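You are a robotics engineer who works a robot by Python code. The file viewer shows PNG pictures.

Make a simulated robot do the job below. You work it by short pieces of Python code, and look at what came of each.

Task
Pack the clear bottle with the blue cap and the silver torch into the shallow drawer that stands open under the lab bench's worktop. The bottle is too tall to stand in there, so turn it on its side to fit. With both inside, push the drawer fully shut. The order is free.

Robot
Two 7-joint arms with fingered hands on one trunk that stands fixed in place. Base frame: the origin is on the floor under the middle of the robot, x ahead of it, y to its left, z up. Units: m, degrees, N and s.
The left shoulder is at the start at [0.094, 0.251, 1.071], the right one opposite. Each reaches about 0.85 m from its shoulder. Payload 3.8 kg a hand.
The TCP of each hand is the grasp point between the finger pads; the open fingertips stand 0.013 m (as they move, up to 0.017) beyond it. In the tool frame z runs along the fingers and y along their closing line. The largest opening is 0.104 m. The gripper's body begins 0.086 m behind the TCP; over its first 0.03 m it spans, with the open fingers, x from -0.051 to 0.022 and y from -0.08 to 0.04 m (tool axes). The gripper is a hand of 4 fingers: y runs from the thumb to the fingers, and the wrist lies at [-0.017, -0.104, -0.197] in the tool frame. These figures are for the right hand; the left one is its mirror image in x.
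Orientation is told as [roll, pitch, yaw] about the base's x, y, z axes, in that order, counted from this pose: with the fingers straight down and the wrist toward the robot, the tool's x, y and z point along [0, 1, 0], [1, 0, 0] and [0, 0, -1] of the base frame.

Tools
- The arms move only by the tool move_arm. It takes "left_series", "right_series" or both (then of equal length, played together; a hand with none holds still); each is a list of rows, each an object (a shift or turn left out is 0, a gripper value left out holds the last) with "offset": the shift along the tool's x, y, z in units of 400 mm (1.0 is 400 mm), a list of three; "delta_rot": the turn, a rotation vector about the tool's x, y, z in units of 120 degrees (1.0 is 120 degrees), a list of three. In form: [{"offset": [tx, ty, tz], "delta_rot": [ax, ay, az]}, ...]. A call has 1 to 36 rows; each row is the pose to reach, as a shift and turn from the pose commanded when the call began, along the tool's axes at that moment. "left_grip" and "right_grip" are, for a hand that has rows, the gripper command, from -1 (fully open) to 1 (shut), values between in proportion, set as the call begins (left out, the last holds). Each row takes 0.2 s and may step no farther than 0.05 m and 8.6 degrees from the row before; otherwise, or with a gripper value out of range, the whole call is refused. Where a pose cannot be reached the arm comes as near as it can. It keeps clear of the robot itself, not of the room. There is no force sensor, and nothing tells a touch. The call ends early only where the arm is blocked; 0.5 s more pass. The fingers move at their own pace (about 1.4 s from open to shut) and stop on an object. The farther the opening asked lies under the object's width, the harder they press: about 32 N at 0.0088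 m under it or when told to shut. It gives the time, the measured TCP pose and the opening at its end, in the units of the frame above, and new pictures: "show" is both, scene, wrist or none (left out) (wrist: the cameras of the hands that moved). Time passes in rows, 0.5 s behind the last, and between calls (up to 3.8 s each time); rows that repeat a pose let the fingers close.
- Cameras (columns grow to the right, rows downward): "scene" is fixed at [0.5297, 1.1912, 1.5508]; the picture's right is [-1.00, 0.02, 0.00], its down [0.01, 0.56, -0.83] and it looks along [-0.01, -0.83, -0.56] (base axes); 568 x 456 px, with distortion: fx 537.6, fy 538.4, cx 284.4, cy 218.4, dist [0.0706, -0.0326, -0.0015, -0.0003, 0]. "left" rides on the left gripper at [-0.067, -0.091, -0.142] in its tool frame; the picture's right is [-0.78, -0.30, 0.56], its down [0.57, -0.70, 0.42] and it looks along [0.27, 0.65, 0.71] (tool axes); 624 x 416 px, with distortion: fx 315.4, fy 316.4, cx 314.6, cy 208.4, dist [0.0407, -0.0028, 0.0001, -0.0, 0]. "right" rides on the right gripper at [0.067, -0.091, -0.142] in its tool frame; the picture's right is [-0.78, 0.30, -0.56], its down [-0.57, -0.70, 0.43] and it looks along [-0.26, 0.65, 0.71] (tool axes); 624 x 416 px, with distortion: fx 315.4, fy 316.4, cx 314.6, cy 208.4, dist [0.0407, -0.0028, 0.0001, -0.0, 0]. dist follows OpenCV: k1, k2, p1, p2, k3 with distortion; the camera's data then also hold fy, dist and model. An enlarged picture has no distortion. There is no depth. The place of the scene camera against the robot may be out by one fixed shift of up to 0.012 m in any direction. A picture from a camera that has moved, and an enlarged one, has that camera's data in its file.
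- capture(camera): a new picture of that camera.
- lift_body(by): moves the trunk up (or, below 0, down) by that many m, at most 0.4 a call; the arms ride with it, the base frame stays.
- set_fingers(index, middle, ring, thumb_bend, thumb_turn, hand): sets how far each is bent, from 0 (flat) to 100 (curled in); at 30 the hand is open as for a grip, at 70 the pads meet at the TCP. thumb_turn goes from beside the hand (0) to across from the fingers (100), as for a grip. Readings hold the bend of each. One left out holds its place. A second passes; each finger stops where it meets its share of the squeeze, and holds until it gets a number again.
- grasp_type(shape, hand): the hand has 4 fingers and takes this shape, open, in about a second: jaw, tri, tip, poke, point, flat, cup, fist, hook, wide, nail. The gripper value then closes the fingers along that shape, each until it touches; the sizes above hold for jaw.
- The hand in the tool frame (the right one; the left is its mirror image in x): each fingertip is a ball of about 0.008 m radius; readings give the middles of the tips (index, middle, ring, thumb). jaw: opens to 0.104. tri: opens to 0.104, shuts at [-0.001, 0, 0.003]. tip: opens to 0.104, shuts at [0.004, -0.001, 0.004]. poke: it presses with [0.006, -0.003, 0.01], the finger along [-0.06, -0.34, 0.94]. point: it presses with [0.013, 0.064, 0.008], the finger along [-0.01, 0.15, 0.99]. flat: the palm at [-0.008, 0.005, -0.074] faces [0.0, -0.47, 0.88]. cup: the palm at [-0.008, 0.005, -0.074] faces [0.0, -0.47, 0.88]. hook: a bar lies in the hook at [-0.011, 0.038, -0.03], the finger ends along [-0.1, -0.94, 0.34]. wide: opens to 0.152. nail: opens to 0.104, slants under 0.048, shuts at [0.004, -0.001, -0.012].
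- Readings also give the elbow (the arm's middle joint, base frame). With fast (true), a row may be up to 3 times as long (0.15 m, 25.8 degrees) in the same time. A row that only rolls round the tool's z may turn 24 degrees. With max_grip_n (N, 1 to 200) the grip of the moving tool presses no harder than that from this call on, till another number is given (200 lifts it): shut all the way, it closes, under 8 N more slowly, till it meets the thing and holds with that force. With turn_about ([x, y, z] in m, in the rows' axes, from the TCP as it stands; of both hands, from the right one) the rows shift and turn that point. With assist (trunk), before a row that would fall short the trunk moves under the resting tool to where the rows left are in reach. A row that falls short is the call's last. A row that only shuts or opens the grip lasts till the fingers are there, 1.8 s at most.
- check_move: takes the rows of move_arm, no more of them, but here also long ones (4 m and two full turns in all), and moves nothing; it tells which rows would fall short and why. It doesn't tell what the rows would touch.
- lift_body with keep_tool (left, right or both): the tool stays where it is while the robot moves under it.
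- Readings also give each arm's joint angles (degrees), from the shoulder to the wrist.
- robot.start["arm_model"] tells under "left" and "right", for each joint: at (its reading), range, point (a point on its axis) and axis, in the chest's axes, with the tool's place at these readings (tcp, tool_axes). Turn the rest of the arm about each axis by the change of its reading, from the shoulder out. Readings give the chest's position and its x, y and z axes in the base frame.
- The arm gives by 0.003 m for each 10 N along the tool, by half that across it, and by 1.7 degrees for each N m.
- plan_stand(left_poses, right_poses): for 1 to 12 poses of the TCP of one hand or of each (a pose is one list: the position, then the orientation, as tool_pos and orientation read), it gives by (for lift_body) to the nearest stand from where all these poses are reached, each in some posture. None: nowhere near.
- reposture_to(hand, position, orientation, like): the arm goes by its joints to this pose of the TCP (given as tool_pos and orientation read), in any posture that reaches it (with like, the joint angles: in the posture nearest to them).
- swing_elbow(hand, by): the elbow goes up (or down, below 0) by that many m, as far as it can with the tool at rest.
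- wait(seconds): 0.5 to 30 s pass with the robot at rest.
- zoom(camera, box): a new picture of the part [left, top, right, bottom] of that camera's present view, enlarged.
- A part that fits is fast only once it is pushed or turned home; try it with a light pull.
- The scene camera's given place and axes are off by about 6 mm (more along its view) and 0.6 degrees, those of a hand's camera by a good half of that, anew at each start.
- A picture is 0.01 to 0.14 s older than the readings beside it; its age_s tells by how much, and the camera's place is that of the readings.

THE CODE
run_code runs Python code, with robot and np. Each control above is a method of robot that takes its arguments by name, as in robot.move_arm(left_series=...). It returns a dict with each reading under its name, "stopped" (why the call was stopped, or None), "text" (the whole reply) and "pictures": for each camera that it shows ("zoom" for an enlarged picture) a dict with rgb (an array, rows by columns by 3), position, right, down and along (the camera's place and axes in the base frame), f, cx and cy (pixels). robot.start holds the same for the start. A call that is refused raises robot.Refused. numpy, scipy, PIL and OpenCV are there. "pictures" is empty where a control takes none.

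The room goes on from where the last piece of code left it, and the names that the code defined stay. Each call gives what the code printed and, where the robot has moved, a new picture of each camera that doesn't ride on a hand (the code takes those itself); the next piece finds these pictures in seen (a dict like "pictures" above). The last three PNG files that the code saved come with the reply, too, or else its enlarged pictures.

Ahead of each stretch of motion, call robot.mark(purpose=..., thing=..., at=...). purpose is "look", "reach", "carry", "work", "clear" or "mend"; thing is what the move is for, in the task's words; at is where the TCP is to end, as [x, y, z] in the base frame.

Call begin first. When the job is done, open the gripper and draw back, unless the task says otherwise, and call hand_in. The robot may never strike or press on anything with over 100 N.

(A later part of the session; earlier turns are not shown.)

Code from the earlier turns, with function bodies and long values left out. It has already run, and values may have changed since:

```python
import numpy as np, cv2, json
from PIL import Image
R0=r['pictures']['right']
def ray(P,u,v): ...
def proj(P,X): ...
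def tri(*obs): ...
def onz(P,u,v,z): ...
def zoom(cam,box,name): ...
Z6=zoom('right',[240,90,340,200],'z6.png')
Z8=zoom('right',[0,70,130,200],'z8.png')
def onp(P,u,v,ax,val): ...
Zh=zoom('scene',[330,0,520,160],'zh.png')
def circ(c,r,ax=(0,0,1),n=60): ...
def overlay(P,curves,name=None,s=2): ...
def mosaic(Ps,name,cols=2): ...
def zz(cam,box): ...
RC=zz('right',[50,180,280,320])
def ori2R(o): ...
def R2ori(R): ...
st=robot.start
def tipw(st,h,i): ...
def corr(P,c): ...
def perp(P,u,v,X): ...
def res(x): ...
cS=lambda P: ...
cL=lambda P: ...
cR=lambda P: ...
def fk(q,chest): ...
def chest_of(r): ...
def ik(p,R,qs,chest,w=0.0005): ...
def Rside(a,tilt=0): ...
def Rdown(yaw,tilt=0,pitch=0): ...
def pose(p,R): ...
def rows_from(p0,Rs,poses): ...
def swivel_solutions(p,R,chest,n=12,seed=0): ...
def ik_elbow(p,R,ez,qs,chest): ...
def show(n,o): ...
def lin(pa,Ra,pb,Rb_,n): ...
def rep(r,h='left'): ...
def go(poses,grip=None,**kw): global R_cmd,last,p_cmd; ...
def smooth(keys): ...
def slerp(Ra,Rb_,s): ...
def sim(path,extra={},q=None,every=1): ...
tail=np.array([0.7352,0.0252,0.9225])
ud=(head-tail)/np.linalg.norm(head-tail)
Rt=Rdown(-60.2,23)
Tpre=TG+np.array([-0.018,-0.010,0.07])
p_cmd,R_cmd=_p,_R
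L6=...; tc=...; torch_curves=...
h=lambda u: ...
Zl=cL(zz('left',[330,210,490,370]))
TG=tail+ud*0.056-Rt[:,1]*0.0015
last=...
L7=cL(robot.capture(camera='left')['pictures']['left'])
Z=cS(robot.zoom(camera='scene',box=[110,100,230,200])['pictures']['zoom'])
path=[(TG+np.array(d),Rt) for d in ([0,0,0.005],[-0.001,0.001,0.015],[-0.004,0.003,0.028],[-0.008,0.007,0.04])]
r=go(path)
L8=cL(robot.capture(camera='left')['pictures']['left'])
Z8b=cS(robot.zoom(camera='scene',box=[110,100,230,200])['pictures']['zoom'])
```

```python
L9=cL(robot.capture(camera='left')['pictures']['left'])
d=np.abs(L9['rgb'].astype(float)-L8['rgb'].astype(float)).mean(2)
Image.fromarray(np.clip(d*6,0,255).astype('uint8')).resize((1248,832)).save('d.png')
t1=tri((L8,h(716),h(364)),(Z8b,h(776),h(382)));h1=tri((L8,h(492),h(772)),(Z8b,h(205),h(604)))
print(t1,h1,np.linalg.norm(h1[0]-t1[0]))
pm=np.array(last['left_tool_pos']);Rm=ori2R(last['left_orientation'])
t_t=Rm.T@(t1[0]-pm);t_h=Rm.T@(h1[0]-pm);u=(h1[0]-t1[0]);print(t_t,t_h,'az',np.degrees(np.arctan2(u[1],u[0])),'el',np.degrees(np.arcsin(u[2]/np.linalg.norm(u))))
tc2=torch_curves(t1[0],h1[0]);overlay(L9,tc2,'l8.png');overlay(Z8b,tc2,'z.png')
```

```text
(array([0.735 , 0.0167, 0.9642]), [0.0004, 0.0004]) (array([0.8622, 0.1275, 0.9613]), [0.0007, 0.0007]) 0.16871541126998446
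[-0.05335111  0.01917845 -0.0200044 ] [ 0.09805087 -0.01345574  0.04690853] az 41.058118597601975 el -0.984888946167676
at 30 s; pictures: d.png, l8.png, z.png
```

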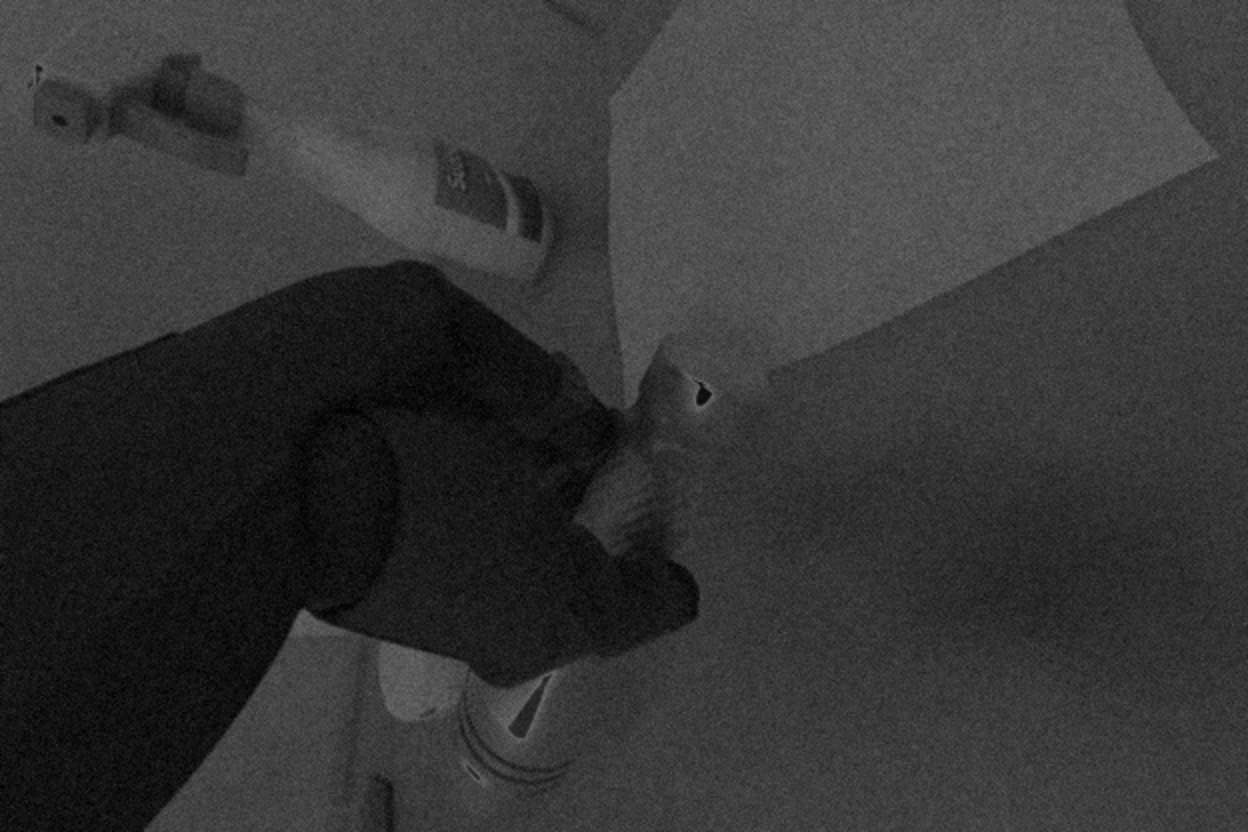

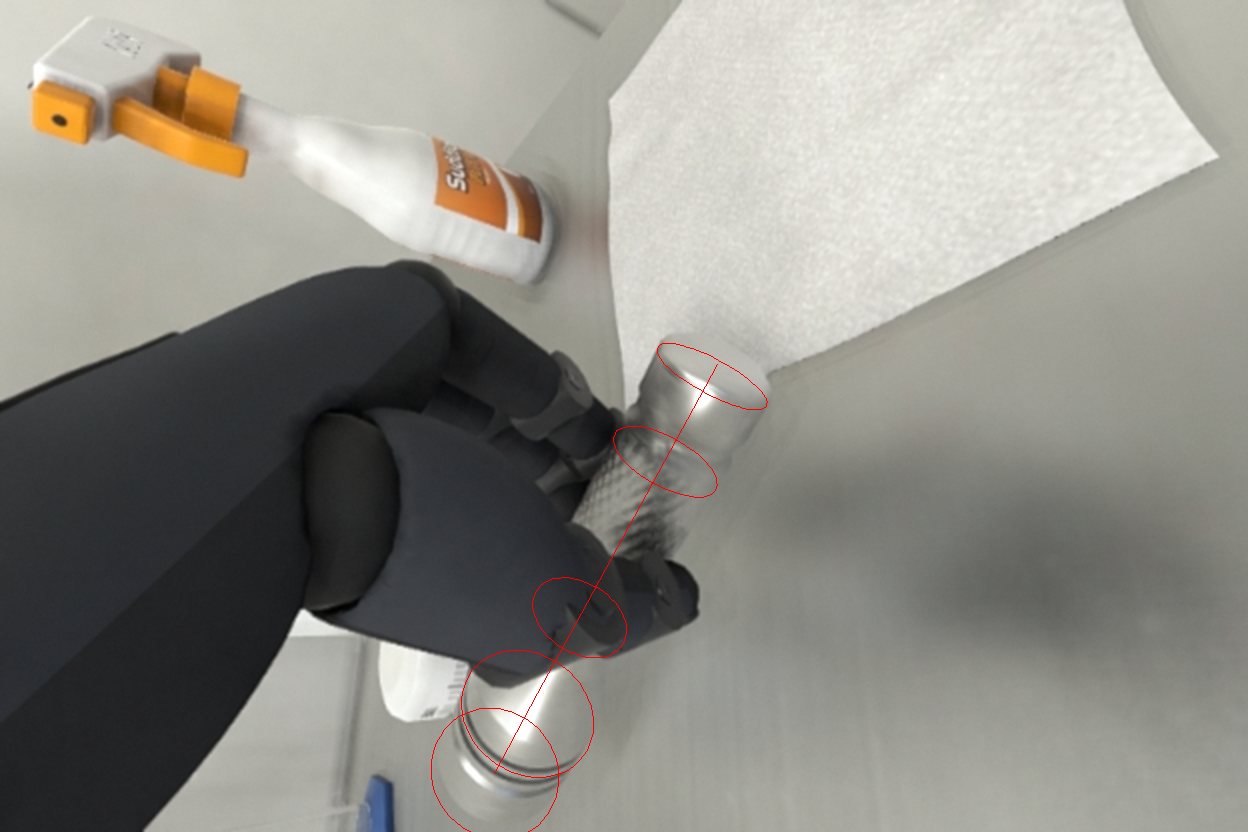

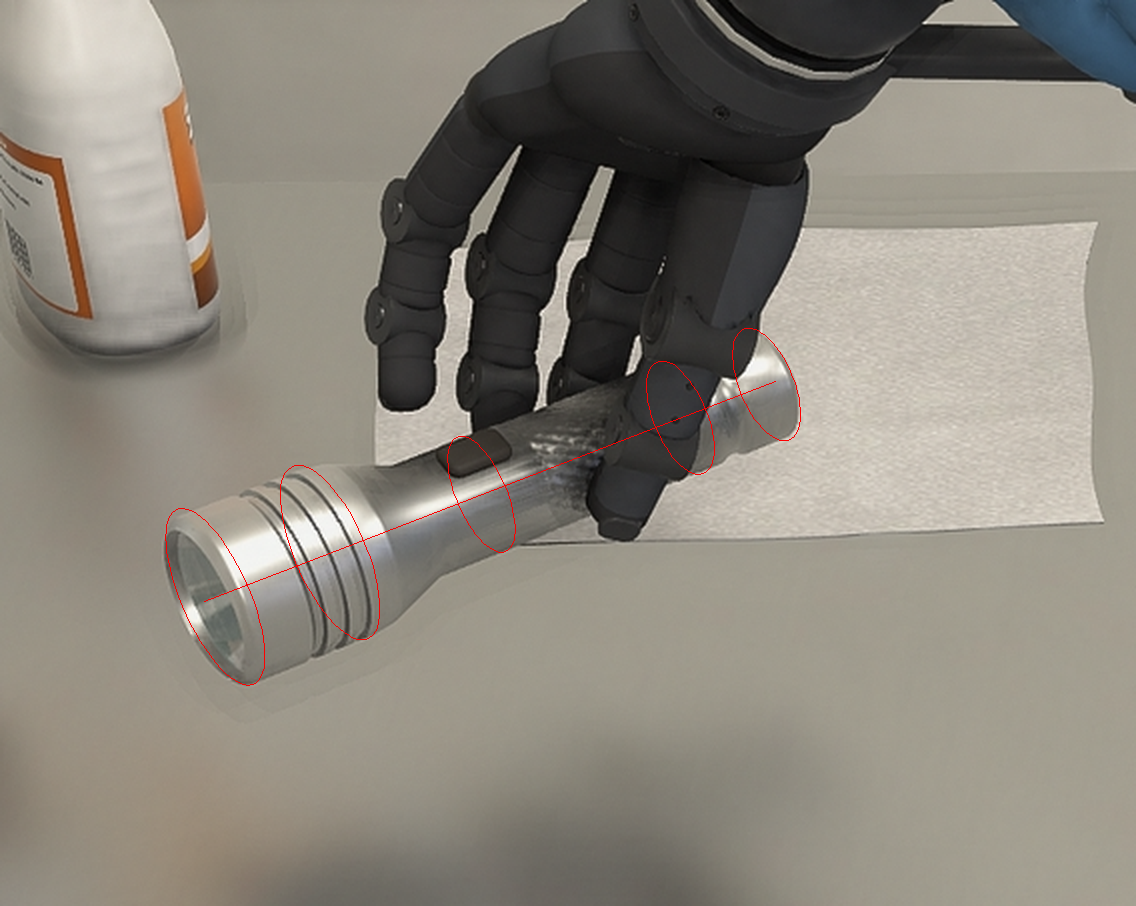

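```python
Rq=Rdown(-86,24)
PQ=np.array([0.485,0.655,0.79])
keys=[(0,p_cmd,R_cmd),(4,[0.752,0.115,1.0],Rdown(-60,23)),(10,[0.69,0.29,1.005],Rdown(-63,23)),(16,[0.59,0.48,0.99],Rdown(-72,23)),(21,[0.498,0.615,0.945],Rdown(-82,24)),(24,[0.486,0.65,0.875],Rdown(-85.5,24)),(27,PQ+[0,0,0.035],Rq)]
path=smooth(keys)
sim(path+[(PQ,Rq)],dict(head=t_h,cam=[-0.067,-0.091,-0.142]),every=2)
ck=robot.check_move(left_series=rows_from(p_cmd,R_cmd,path+[(PQ,Rq)]))['text'];print(ck)
```

```text
1 [0.773 0.066 0.973] 0.007 0.0 [109.  10. -85.  47.  87. -57. -30.] e0.000 elb [0.42 0.28 1.11] {'head': [0.86, 0.132, 0.968], 'cam': [0.626, 0.087, 1.077]}
3 [0.76  0.097 0.994] 0.022 0.1 [111.  17. -85.  55.  88. -59. -28.] e0.000 elb [0.41 0.32 1.12] {'head': [0.847, 0.162, 0.989], 'cam': [0.613, 0.117, 1.099]}
5 [0.744 0.136 1.001] 0.023 0.1 [111.  25. -84.  63.  88. -60. -28.] e0.000 elb [0.4  0.36 1.12] {'head': [0.832, 0.202, 0.997], 'cam': [0.597, 0.157, 1.106]}
7 [0.725 0.193 1.004] 0.032 0.5 [111.  34. -83.  71.  90. -61. -31.] e0.000 elb [0.37 0.41 1.12] {'head': [0.814, 0.258, 0.999], 'cam': [0.579, 0.216, 1.108]}
9 [0.702 0.258 1.005] 0.035 0.7 [110.  44. -81.  77.  94. -63. -37.] e0.000 elb [0.34 0.45 1.11] {'head': [0.792, 0.321, 1.0], 'cam': [0.556, 0.284, 1.109]}
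11 [0.676 0.321 1.004] 0.034 0.9 [109.  53. -79.  80.  99. -65. -45.] e0.000 elb [0.31 0.49 1.1 ] {'head': [0.768, 0.381, 1.0], 'cam': [0.531, 0.351, 1.109]}
13 [0.644 0.386 1.   ] 0.037 1.5 [108.  62. -77.  81. 105. -68. -56.] e0.000 elb [0.27 0.52 1.09] {'head': [0.738, 0.441, 0.996], 'cam': [0.5, 0.423, 1.105]}
15 [0.608 0.45  0.994] 0.037 1.8 [106.  70. -75.  79. 111. -73. -69.] e0.000 elb [0.23 0.54 1.09] {'head': [0.705, 0.499, 0.989], 'cam': [0.467, 0.496, 1.098]}
17 [0.57  0.51  0.985] 0.036 1.9 [104.  76. -74.  75. 117. -78. -81.] e0.000 elb [0.2  0.56 1.08] {'head': [0.671, 0.553, 0.98], 'cam': [0.432, 0.565, 1.089]}
19 [0.526 0.57  0.969] 0.037 2.2 [102.  82. -74.  69. 122. -84. -96.] e0.000 elb [0.17 0.57 1.08] {'head': [0.63, 0.605, 0.965], 'cam': [0.392, 0.635, 1.072]}
21 [0.498 0.615 0.945] 0.026 1.7 [ 100.   83.  -75.   61.  125.  -90. -109.] e0.000 elb [0.16 0.57 1.08] {'head': [0.604, 0.643, 0.942], 'cam': [0.368, 0.689, 1.047]}
23 [0.488 0.643 0.899] 0.030 1.3 [  95.   81.  -78.   51.  129.  -91. -122.] e0.000 elb [0.17 0.56 1.07] {'head': [0.595, 0.666, 0.896], 'cam': [0.361, 0.723, 1.001]}
25 [0.485 0.653 0.853] 0.022 0.3 [  89.   79.  -80.   46.  133.  -89. -130.] e0.000 elb [0.18 0.56 1.06] {'head': [0.593, 0.674, 0.85], 'cam': [0.36, 0.735, 0.956]}
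27 [0.485 0.655 0.825] 0.009 0.1 [  85.   78.  -81.   43.  136.  -87. -134.] e0.000 elb [0.19 0.56 1.05] {'head': [0.592, 0.676, 0.822], 'cam': [0.36, 0.737, 0.927]}
28 [0.485 0.655 0.79 ] 0.035 0.0 [  80.   76.  -81.   40.  139.  -85. -138.] e0.000 elb [0.2  0.56 1.03] {'head': [0.592, 0.676, 0.787], 'cam': [0.36, 0.737, 0.892]}
every row is in reach
left fingertips at the last pose, as now bent (base frame): [[0.481, 0.629, 0.78], [0.5, 0.631, 0.787], [0.518, 0.616, 0.803], [0.48, 0.668, 0.784]]
at 30 s; pictures: scene
```

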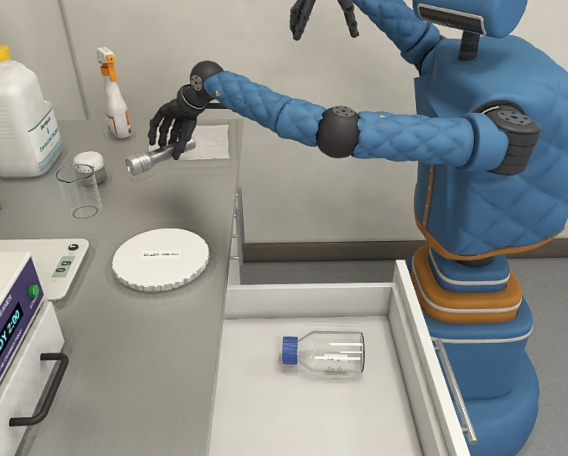

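```python
keys[4]=(21,[0.494,0.615,0.955],Rdown(-82,24));keys[5]=(24,[0.485,0.65,0.88],Rdown(-85.5,24))
path=smooth(keys)
r=go(path);print(r['left_fingertips'])
def tcur(r):
    pm=np.array(r['left_tool_pos']);Rm=ori2R(r['left_orientation']);return torch_curves(pm+Rm@t_t,pm+Rm@t_h)
L10=cL(robot.capture(camera='left')['pictures']['left']);overlay(L10,tcur(r),'l8.png')
Z10b=cS(robot.zoom(camera='scene',box=[200,290,420,456])['pictures']['zoom']);overlay(Z10b,tcur(r),'z.png')
```

```text
t 36.0 stopped None pos [0.4848, 0.6548, 0.8254] ori [23.9, 0.1, -85.9] w 0.0236
 q [81.2, 78.8, -75.2, 45.1, 134.0, -86.5, -132.1] elbow [0.1825, 0.5609, 1.0472] chest [0.0772, 0.0016, 1.0755] bend [53.0, 54.0, 44.0, 71.0, 98.0]
 err [-0.2 -0.2  0.4] 0.17
["left joints allow a turn about the tool's z of: [60.0, -110.0]"]
[[-0.0085, 0.0258, 0.0075], [0.0114, 0.0248, 0.0081], [0.0331, 0.0415, 0.0005], [-0.0064, -0.0134, 0.0041]]
at 36 s; pictures: scene, l8.png, z.png
```

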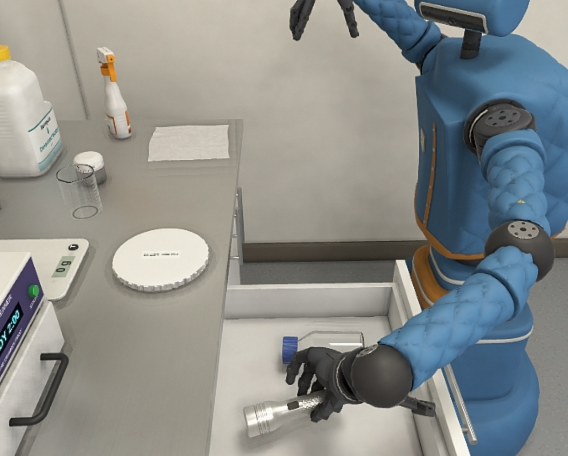

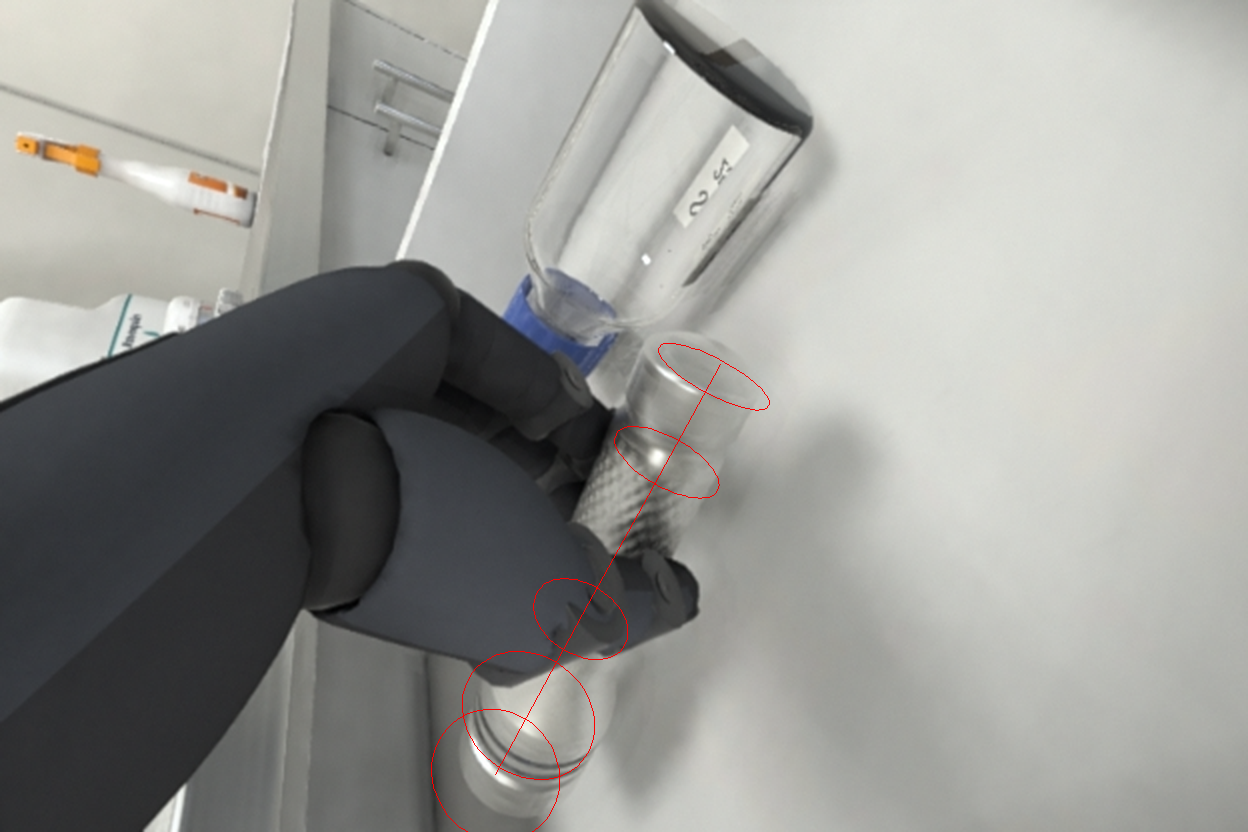

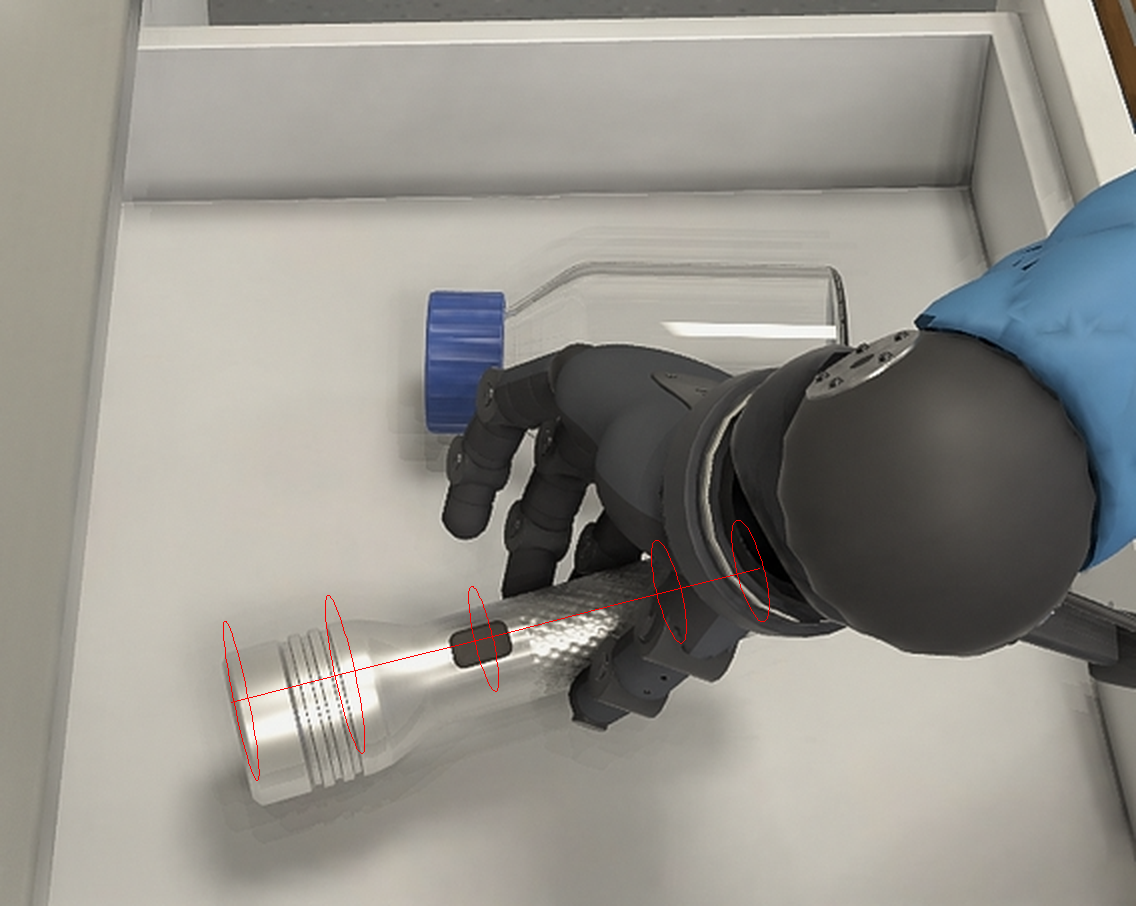

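```python
print(tri((L10,h(512),h(768)),(Z10b,h(238),h(727))))
Rq2=Rdown(-86,26)
path=[(np.array([0.485,0.655,z]),slerp(Rq,Rq2,s)) for z,s in ((0.819,0.3),(0.809,0.7),(0.80,1),(0.794,1),(0.791,1),(0.790,1))]
r=go(path);print(r['left_fingertips'])
L11=cL(robot.capture(camera='left')['pictures']['left']);overlay(L11,tcur(r),'l8.png')
Z11b=cS(robot.zoom(camera='scene',box=[200,290,420,456])['pictures']['zoom']);overlay(Z11b,tcur(r),'z.png')
```

```text
(array([0.5904, 0.677 , 0.8152]), [0.0021, 0.0021])
t 37.5 stopped None pos [0.484, 0.6555, 0.7907] ori [25.9, 0.0, -85.9] w 0.0236
 q [80.8, 78.7, -83.9, 44.6, 142.1, -81.3, -138.6] elbow [0.1826, 0.5597, 1.0403] chest [0.0775, 0.0017, 1.0741] bend [53.0, 54.0, 44.0, 71.0, 98.0]
 err [-1.   0.5  0.7] 0.14
["left joints allow a turn about the tool's z of: [50.0, -30.0]"]
[[-0.0085, 0.0258, 0.0075], [0.0114, 0.0248, 0.0081], [0.0331, 0.0415, 0.0005], [-0.0064, -0.0134, 0.0041]]
at 38 s; pictures: scene, l8.png, z.png
```

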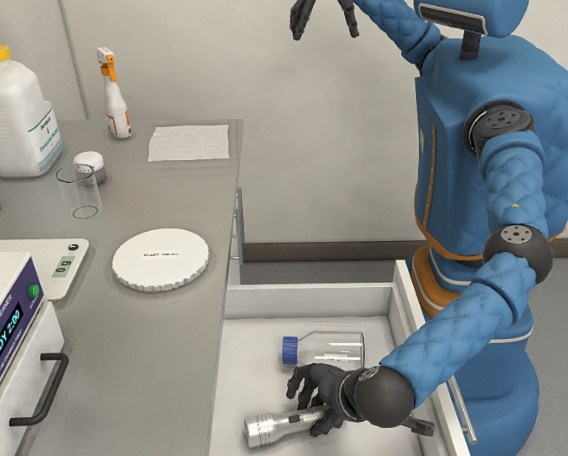

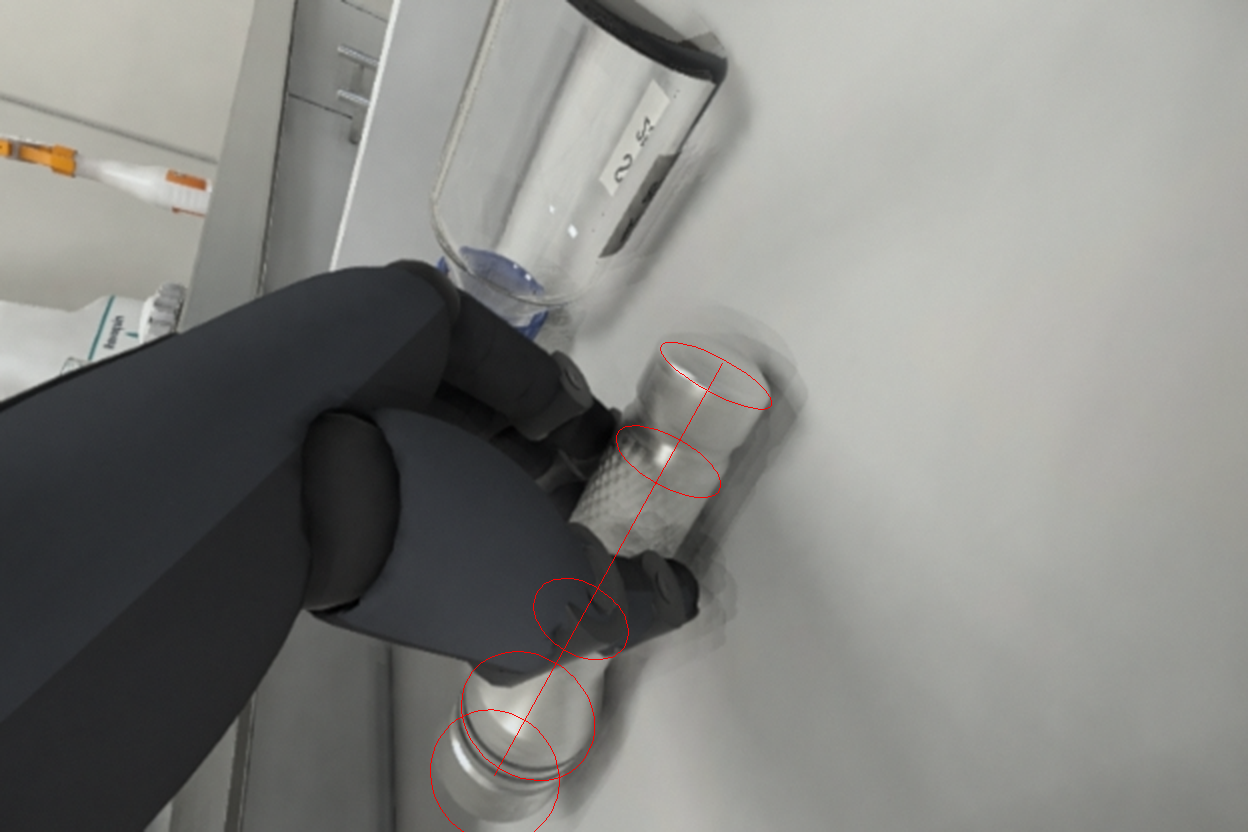

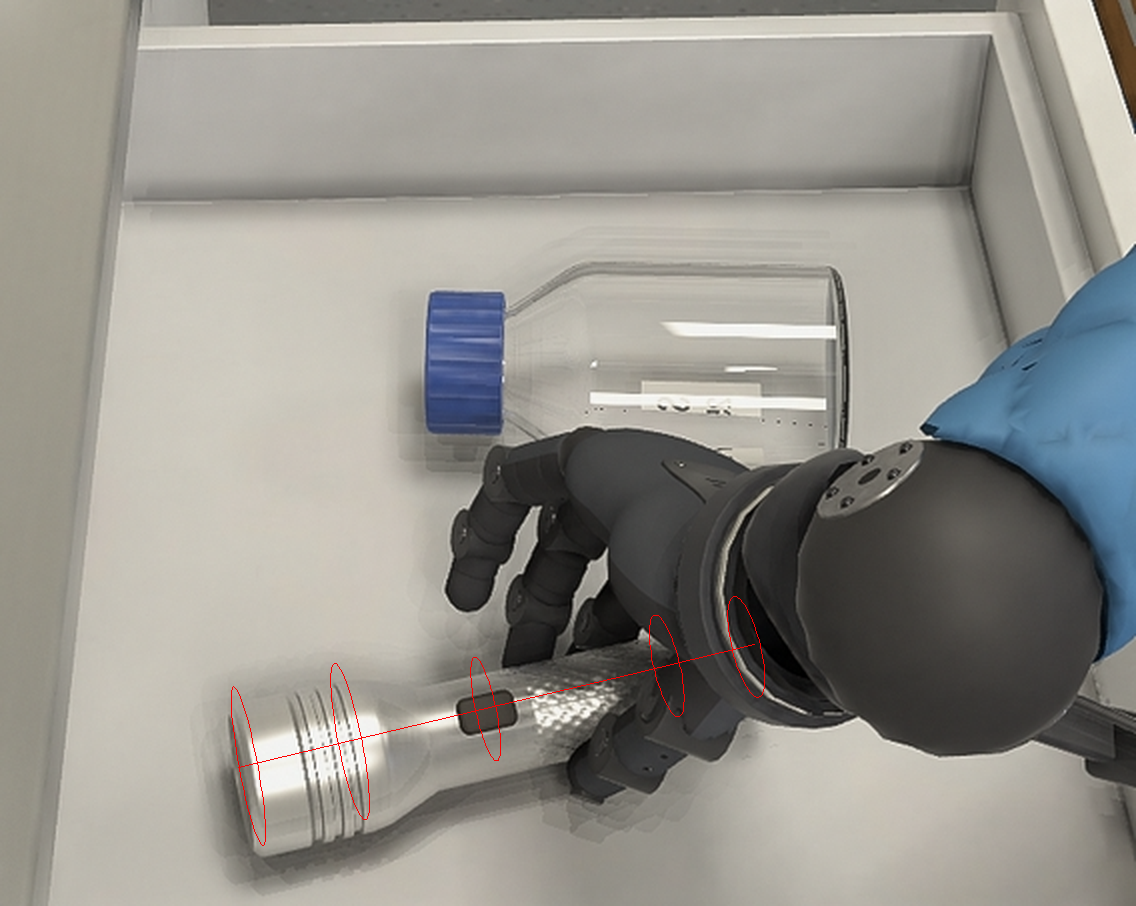

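```python
print('lower front corner',[onp(cR(Z8),u,v,1,0.364) for u,v in [(251,249),(262,233),(247,363)]])
print('door edge',[onp(cR(Z8),u,v,1,0.361) for u,v in [(267,172),(253,412)]])
print('lower handle post',onp(cR(Z8),36,362,0,0.667))
print('door handle tops from L10',tri((L10,h(378),h(65)),(cR(RC),407,113)),tri((L10,h(380),h(108)),(cR(RC),527,192)))
for nm,uv in dict(mcp=(188,235),pip=(126,321),dip=(108,375),tip=(107,401)).items():
    X=onp(cS(Zh),*uv,1,0.4795+0.038);print(nm,(ori2R(st['left_orientation']).T@(X-np.array(st['left_tool_pos']))).round(3))
P0=p_cmd.copy();Rpush=Rdown(0,0,-8);print(Rpush[:,2])
up=[(P0,Rq2)]*2+smooth([(0,P0,Rq2),(5,P0+[-0.01,0,0.085],Rdown(-82,22))])
Hs=np.array([0.16,0.595,0.785])
keys=[(0,up[-1][0],up[-1][1]),(4,[0.43,0.65,0.925],Rdown(-68,16,-1)),(9,[0.29,0.625,0.935],Rdown(-36,7,-4)),(13,[0.18,0.60,0.905],Rdown(-10,1,-7)),(16,[0.158,0.595,0.835],Rpush),(19,Hs,Rpush)]
path2=smooth(keys)
push=lin(Hs,Rpush,Hs+[0.42,0,0],Rpush,10)
sim(up+path2+push,dict(cam=[-0.067,-0.091,-0.142],wr=[0.017,-0.104,-0.197]),every=2)
print(robot.check_move(left_series=rows_from(p_cmd,R_cmd,up[2:]+path2+push))['text'])
```

```text
lower front corner [array([0.6704, 0.364 , 0.7324]), array([0.6785, 0.364 , 0.7409]), array([0.6711, 0.364 , 0.5902])]
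door edge [array([0.6756, 0.361 , 0.8054]), array([0.6752, 0.361 , 0.5113])]
lower handle post [0.667  0.5265 0.3948]
door handle tops from L10 (array([0.6058, 0.1086, 0.8571]), [0.0146, 0.0146]) (array([0.6534, 0.0195, 0.8238]), [0.0122, 0.0122])
mcp [ 0.038  0.029 -0.085]
pip [ 0.038  0.054 -0.044]
dip [ 0.038  0.06  -0.016]
tip [ 0.038  0.06  -0.002]
[ 0.1391731   0.         -0.99026807]
1 [0.485 0.655 0.79 ] 0.000 0.0 [  81.   77.  -84.   41.  142.  -82. -140.] e0.000 elb [0.19 0.56 1.04] {'cam': [0.356, 0.737, 0.888], 'wr': [0.407, 0.754, 0.975]}
3 [0.484 0.655 0.799] 0.009 0.6 [  82.   78.  -84.   43.  141.  -83. -138.] e0.000 elb [0.19 0.56 1.04] {'cam': [0.356, 0.736, 0.898], 'wr': [0.406, 0.753, 0.984]}
5 [0.479 0.655 0.845] 0.025 1.7 [  89.   81.  -82.   48.  135.  -86. -128.] e0.000 elb [0.17 0.56 1.06] {'cam': [0.351, 0.732, 0.949], 'wr': [0.404, 0.751, 1.033]}
7 [0.475 0.655 0.875] 0.009 0.6 [  93.   82.  -81.   50.  131.  -89. -122.] e0.000 elb [0.17 0.57 1.06] {'cam': [0.348, 0.729, 0.982], 'wr': [0.403, 0.75, 1.064]}
9 [0.46  0.653 0.898] 0.019 3.7 [  95.   86.  -79.   56.  128.  -88. -113.] e0.000 elb [0.15 0.57 1.07] {'cam': [0.332, 0.719, 1.009], 'wr': [0.388, 0.745, 1.089]}
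11 [0.43  0.65  0.925] 0.019 4.9 [ 97.  93. -77.  66. 126. -87. -99.] e0.000 elb [0.11 0.57 1.08] {'cam': [0.299, 0.698, 1.041], 'wr': [0.355, 0.736, 1.117]}
13 [0.383 0.642 0.931] 0.028 6.4 [ 97. 104. -78.  79. 127. -81. -86.] e0.000 elb [0.05 0.57 1.08] {'cam': [0.25, 0.67, 1.052], 'wr': [0.301, 0.721, 1.123]}
15 [0.32  0.631 0.935] 0.032 7.2 [ 97. 117. -79.  92. 127. -75. -73.] e0.000 elb [-0.03  0.55  1.09] {'cam': [0.188, 0.634, 1.06], 'wr': [0.228, 0.7, 1.126]}
17 [0.259 0.618 0.932] 0.031 7.0 [ 97. 131. -81. 103. 128. -69. -64.] e0.000 elb [-0.1   0.51  1.09] {'cam': [0.131, 0.599, 1.059], 'wr': [0.153, 0.676, 1.12]}
19 [0.198 0.604 0.916] 0.031 6.8 [ 98. 145. -85. 112. 127. -63. -57.] e0.000 elb [-0.15  0.46  1.09] {'cam': [0.076, 0.563, 1.044], 'wr': [0.079, 0.647, 1.1]}
21 [0.169 0.598 0.886] 0.022 4.6 [ 162.  146.  -83.  114.   88. -114.  -37.] e0.009 elb [-0.03  0.46  0.86] {'cam': [0.055, 0.54, 1.015], 'wr': [0.043, 0.626, 1.068]}
23 [0.158 0.595 0.835] 0.024 1.7 [ 162.  146.  -87.  108.   82. -114.  -39.] e0.036 elb [-0.03  0.46  0.85] {'cam': [0.048, 0.528, 0.963], 'wr': [0.028, 0.612, 1.016]}
25 [0.159 0.595 0.794] 0.020 0.0 [  78.  146. -112.  116.  161.  -27.  -91.] e0.000 elb [-0.14  0.45  1.16] {'cam': [0.05, 0.528, 0.922], 'wr': [0.029, 0.612, 0.974]}
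27 [0.202 0.595 0.785] 0.042 0.0 [  76.  139. -110.  117.  162.  -20.  -88.] e0.000 elb [-0.12  0.48  1.16] {'cam': [0.092, 0.528, 0.913], 'wr': [0.072, 0.612, 0.966]}
29 [0.286 0.595 0.785] 0.042 0.0 [  68.  127. -100.  116.  163.  -11.  -79.] e0.000 elb [-0.05  0.52  1.16] {'cam': [0.176, 0.528, 0.913], 'wr': [0.156, 0.612, 0.966]}
31 [0.37  0.595 0.785] 0.042 0.0 [ 51. 116. -82. 110. 163.  -6. -70.] e0.000 elb [0.02 0.55 1.16] {'cam': [0.26, 0.528, 0.913], 'wr': [0.24, 0.612, 0.966]}
33 [0.454 0.595 0.785] 0.042 0.0 [ 19. 110. -49. 101. 163.  -5. -60.] e0.000 elb [0.1  0.56 1.16] {'cam': [0.344, 0.528, 0.913], 'wr': [0.324, 0.612, 0.966]}
35 [0.538 0.595 0.785] 0.042 0.0 [-21. 111.  -9.  87. 163.  -7. -53.] e0.000 elb [0.18 0.55 1.15] {'cam': [0.428, 0.528, 0.913], 'wr': [0.408, 0.612, 0.966]}
36 [0.58  0.595 0.785] 0.042 0.0 [-38. 114.   7.  78. 163. -10. -50.] e0.000 elb [0.21 0.54 1.14] {'cam': [0.47, 0.528, 0.913], 'wr': [0.45, 0.612, 0.966]}
every row is in reach
left fingertips at the last pose, as now bent (base frame): [[0.607, 0.586, 0.782], [0.606, 0.606, 0.781], [0.621, 0.628, 0.79], [0.568, 0.589, 0.779]]
at 38 s; pictures: scene
```

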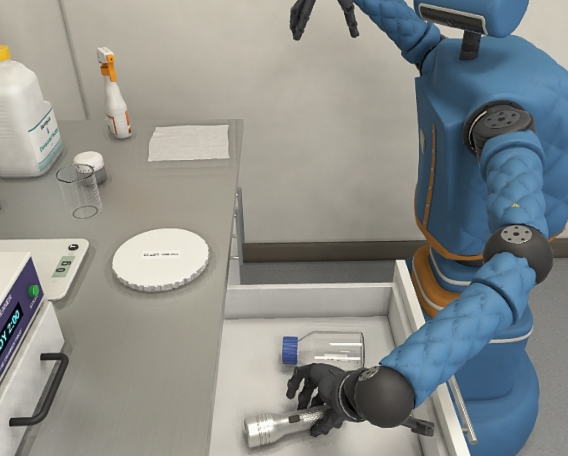

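```python
print(tri((L10,h(380),h(108)),(cR(RC),407,113)),tri((L10,h(378),h(65)),(cR(RC),527,192)))
up=[(P0,Rq2)]*3+smooth([(0,P0,Rq2),(5,P0+[-0.008,0,0.085],Rdown(-83,22))])
robot.mark(purpose='clear',thing='silver torch',at=[float(v) for v in up[-1][0]])
r=go(up,grip=-0.35);print(r['left_fingertips'])
L12=cL(robot.capture(camera='left')['pictures']['left']);overlay(L12,[],'l8.png')
Z12b=cS(robot.zoom(camera='scene',box=[200,290,420,456])['pictures']['zoom']);overlay(Z12b,[],'z.png')
```

```text
(array([0.6279, 0.1117, 0.8418]), [0.0024, 0.0024]) (array([0.6279, 0.0192, 0.8411]), [0.0023, 0.0023])
t 40.8 stopped None pos [0.4758, 0.655, 0.876] ori [22.0, -0.2, -83.2] w 0.0738
 q [91.9, 82.2, -78.0, 49.9, 129.8, -90.1, -122.6] elbow [0.1667, 0.5644, 1.0632] chest [0.0775, 0.0015, 1.074] bend [43.0, 43.0, 39.0, 41.0, 99.0]
 err [-1.2  0.   1. ] 0.28
["left joints allow a turn about the tool's z of: [60.0, -90.0]"]
[[-0.0112, 0.043, 0.0036], [0.01, 0.043, 0.0037], [0.0343, 0.0478, -0.0005], [-0.0009, -0.0446, 0.0029]]
at 41 s; pictures: scene, l8.png, z.png
```

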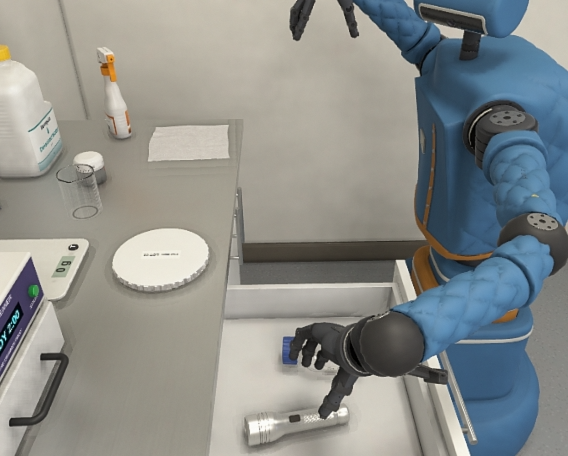

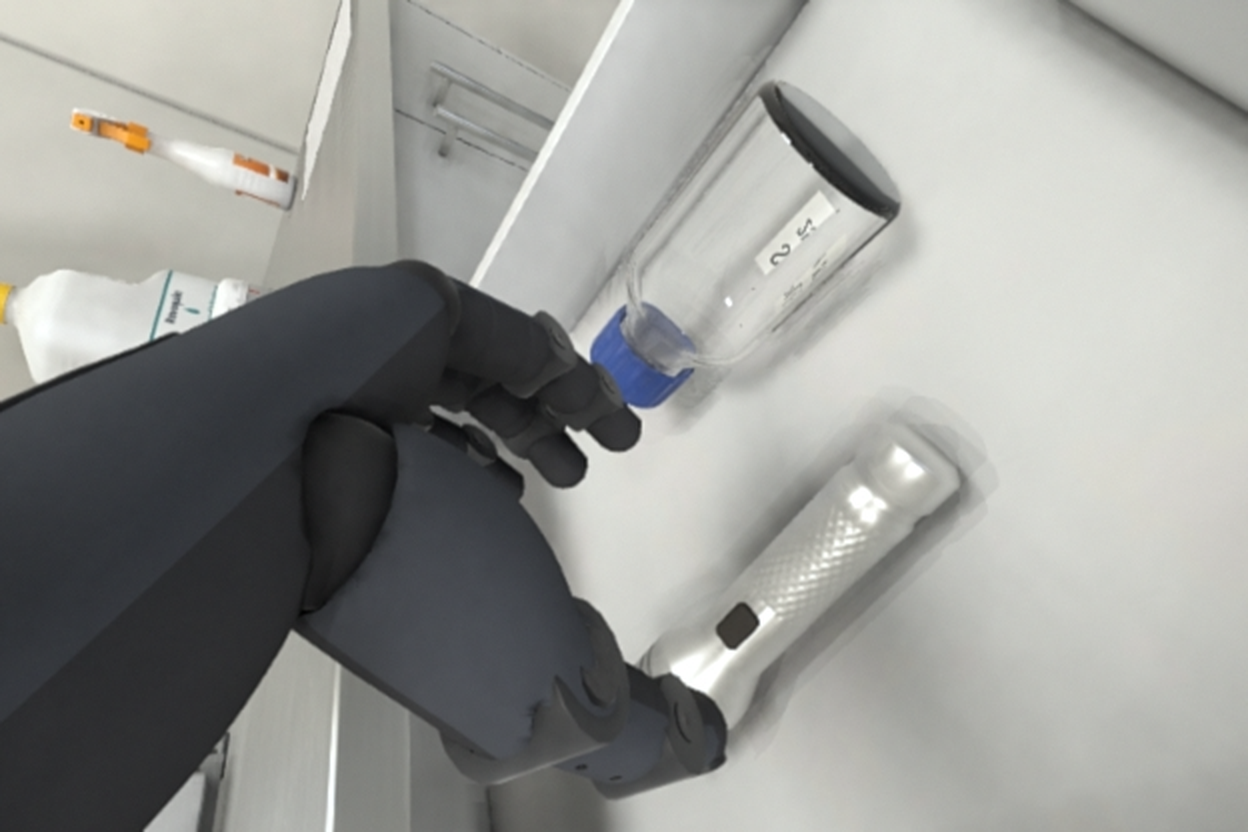

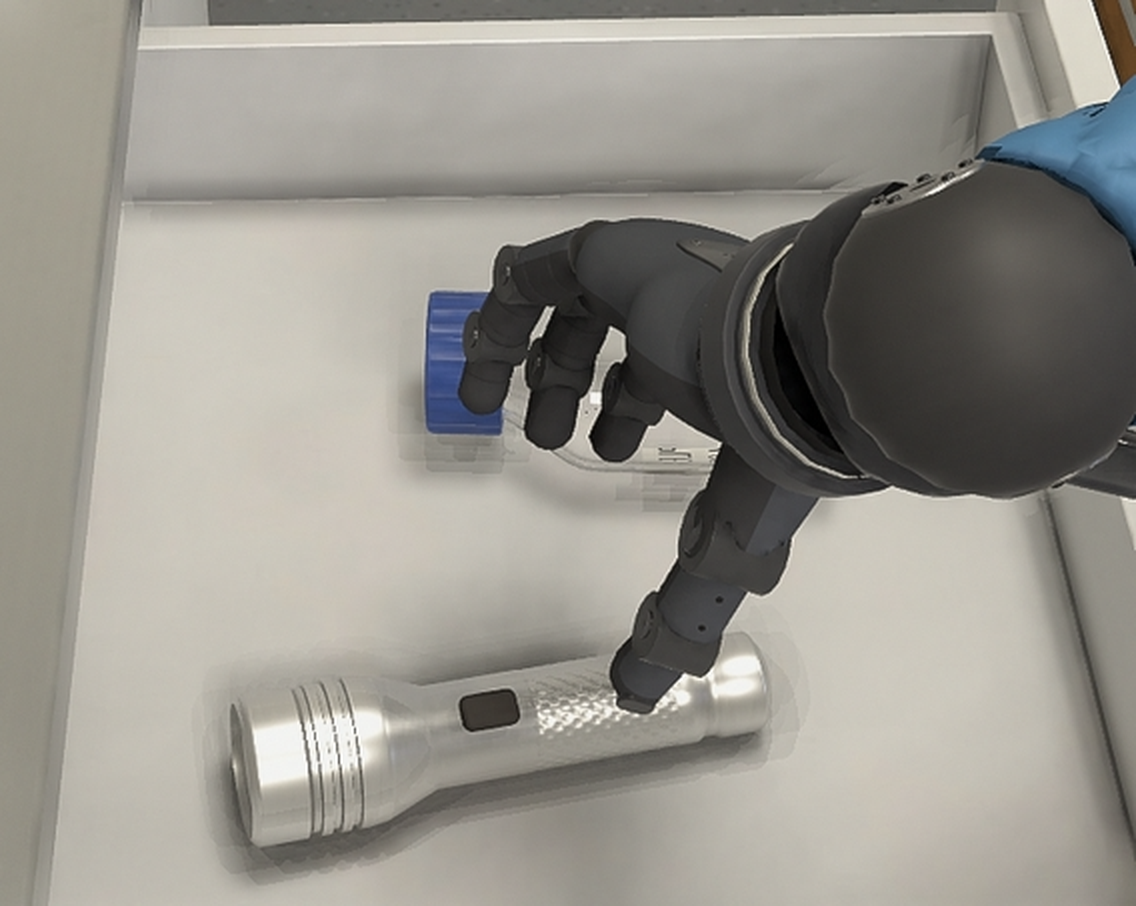

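```python
Rpush=Rdown(0,0,-6)
Hs=np.array([0.163,0.615,0.785])
keys=[(0,p_cmd,R_cmd),(4,[0.425,0.652,0.925],Rdown(-68,16,-1)),(9,[0.29,0.638,0.935],Rdown(-36,7,-3)),(13,[0.185,0.62,0.91],Rdown(-10,1,-5)),(16,[0.163,0.615,0.84],Rpush),(19,Hs,Rpush)]
path2=smooth(keys)
push=lin(Hs,Rpush,Hs+[0.42,0,0],Rpush,10)
ck=robot.check_move(left_series=rows_from(p_cmd,R_cmd,path2+push))['text'];print(ck)
if 'every row is in reach' in ck:
    robot.mark(purpose='reach',thing='drawer',at=[float(v) for v in Hs])
    r=go(path2);print(r['left_fingertips'])
    hb=[np.linspace([0.248,0.511,0.806],[0.248,0.713,0.806],10),np.linspace([0.285,0.364,0.876],[0.285,0.86,0.876],20)]
    L13=cL(robot.capture(camera='left')['pictures']['left']);overlay(L13,hb,'l8.png')
    Z13=cS(robot.zoom(camera='scene',box=[400,300,568,456])['pictures']['zoom']);overlay(Z13,hb+[np.array([tipw(r,'left',i)]) for i in range(4)],'z.png')
```

```text
every row is in reach
left fingertips at the last pose, as now bent (base frame): [[0.626, 0.604, 0.786], [0.626, 0.626, 0.786], [0.631, 0.649, 0.79], [0.54, 0.615, 0.778]]
t 47.5 stopped None pos [0.1623, 0.616, 0.785] ori [0.1, -6.0, -0.1] w 0.0738
 q [-30.1, 20.5, 85.8, 111.7, 84.4, -89.7, -47.7] elbow [-0.0979, 0.3894, 0.8528] chest [0.0766, 0.0015, 1.0759] bend [43.0, 43.0, 43.0, 41.0, 99.0]
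 err [-0.7  1.   0. ] 0.13
["left joints allow a turn about the tool's z of: [160.0, -110.0]"]
[[-0.0112, 0.043, 0.0036], [0.01, 0.043, 0.0037], [0.0334, 0.0433, 0.0], [-0.0009, -0.0446, 0.0029]]
at 48 s; pictures: scene, l8.png, z.png
```

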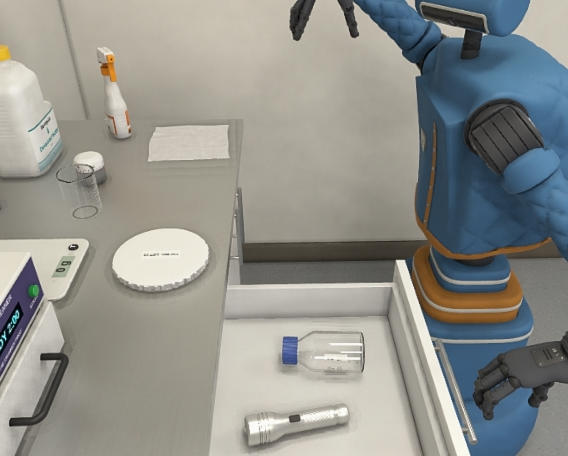

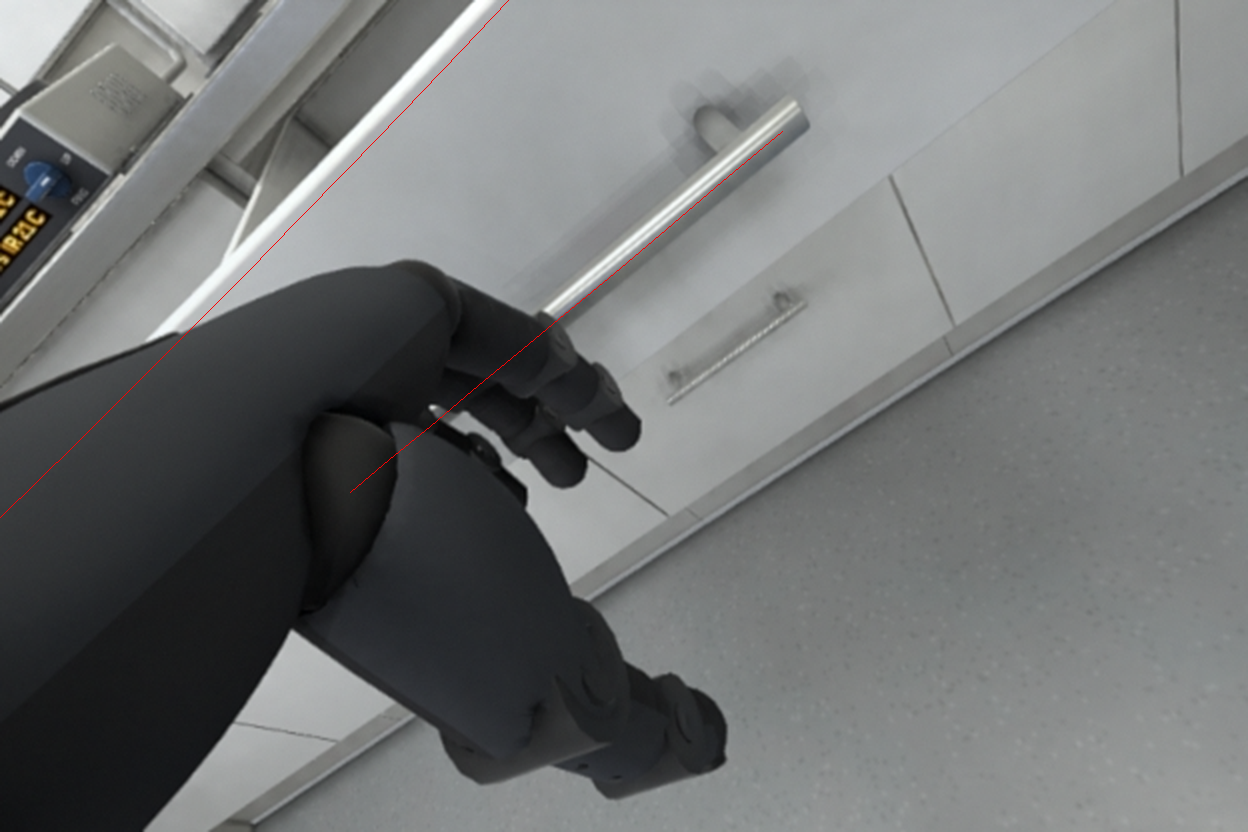

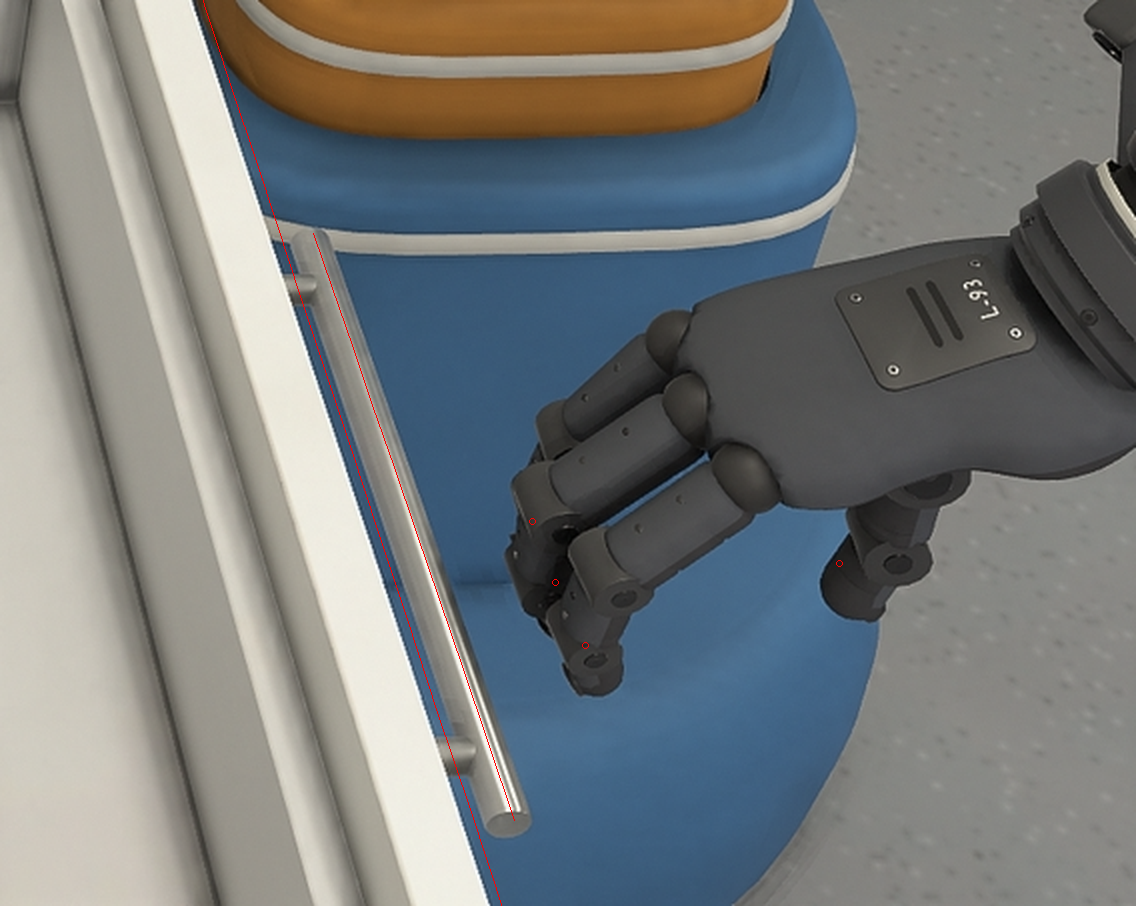

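```python
hz_=[onp(L13,h(u),h(v),0,0.247) for u,v in [(795,112),(670,213),(555,312)]];print(hz_)
steps=[0.005,0.008,0.008,0.012,0.017,0.022]+[0.026]*9+[0.024,0.021,0.017,0.013,0.009,0.006,0.004,0.003,0.001]
xs=Hs[0]+np.cumsum(steps);print(xs.round(3))
push=[(np.array([x,Hs[1],Hs[2]]),Rpush) for x in xs]
ck=robot.check_move(left_series=rows_from(p_cmd,R_cmd,push))['text'];print(ck)
if 'every row is in reach' in ck and 0.80<np.mean([p[2] for p in hz_])<0.825:
    robot.mark(purpose='work',thing='drawer',at=[float(v) for v in push[-1][0]])
    r=go(push);print(r['left_fingertips'])
    L14=cL(robot.capture(camera='left')['pictures']['left']);overlay(L14,[],'l8.png')
    Z14=cS(robot.zoom(camera='scene',box=[180,240,400,456])['pictures']['zoom']);overlay(Z14,[np.array([tipw(r,'left',i)]) for i in range(4)],'z.png')
```

```text
[array([0.247 , 0.5057, 0.8087]), array([0.247 , 0.552 , 0.8101]), array([0.247 , 0.6021, 0.8095])]
[0.168 0.176 0.184 0.196 0.213 0.235 0.261 0.287 0.313 0.339 0.365 0.391
 0.417 0.443 0.469 0.493 0.514 0.531 0.544 0.553 0.559 0.563 0.566 0.567]
every row is in reach
left fingertips at the last pose, as now bent (base frame): [[0.61, 0.604, 0.786], [0.61, 0.626, 0.786], [0.61, 0.648, 0.79], [0.524, 0.615, 0.778]]
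t 52.8 stopped None pos [0.5659, 0.615, 0.7864] ori [0.2, -6.4, -0.1] w 0.0715
 q [26.7, 54.1, 13.2, 77.2, 61.2, -66.1, -20.0] elbow [0.1704, 0.514, 0.9013] chest [0.077, 0.0014, 1.0759] bend [43.0, 46.0, 43.0, 41.0, 99.0]
 err [-1.1  0.   1.4] 0.45
["left joints allow a turn about the tool's z of: [50.0, -150.0]"]
[[-0.0112, 0.043, 0.0036], [0.011, 0.0382, 0.0039], [0.0334, 0.0433, 0.0], [-0.0009, -0.0446, 0.0029]]
at 53 s; pictures: scene, l8.png, z.png
```

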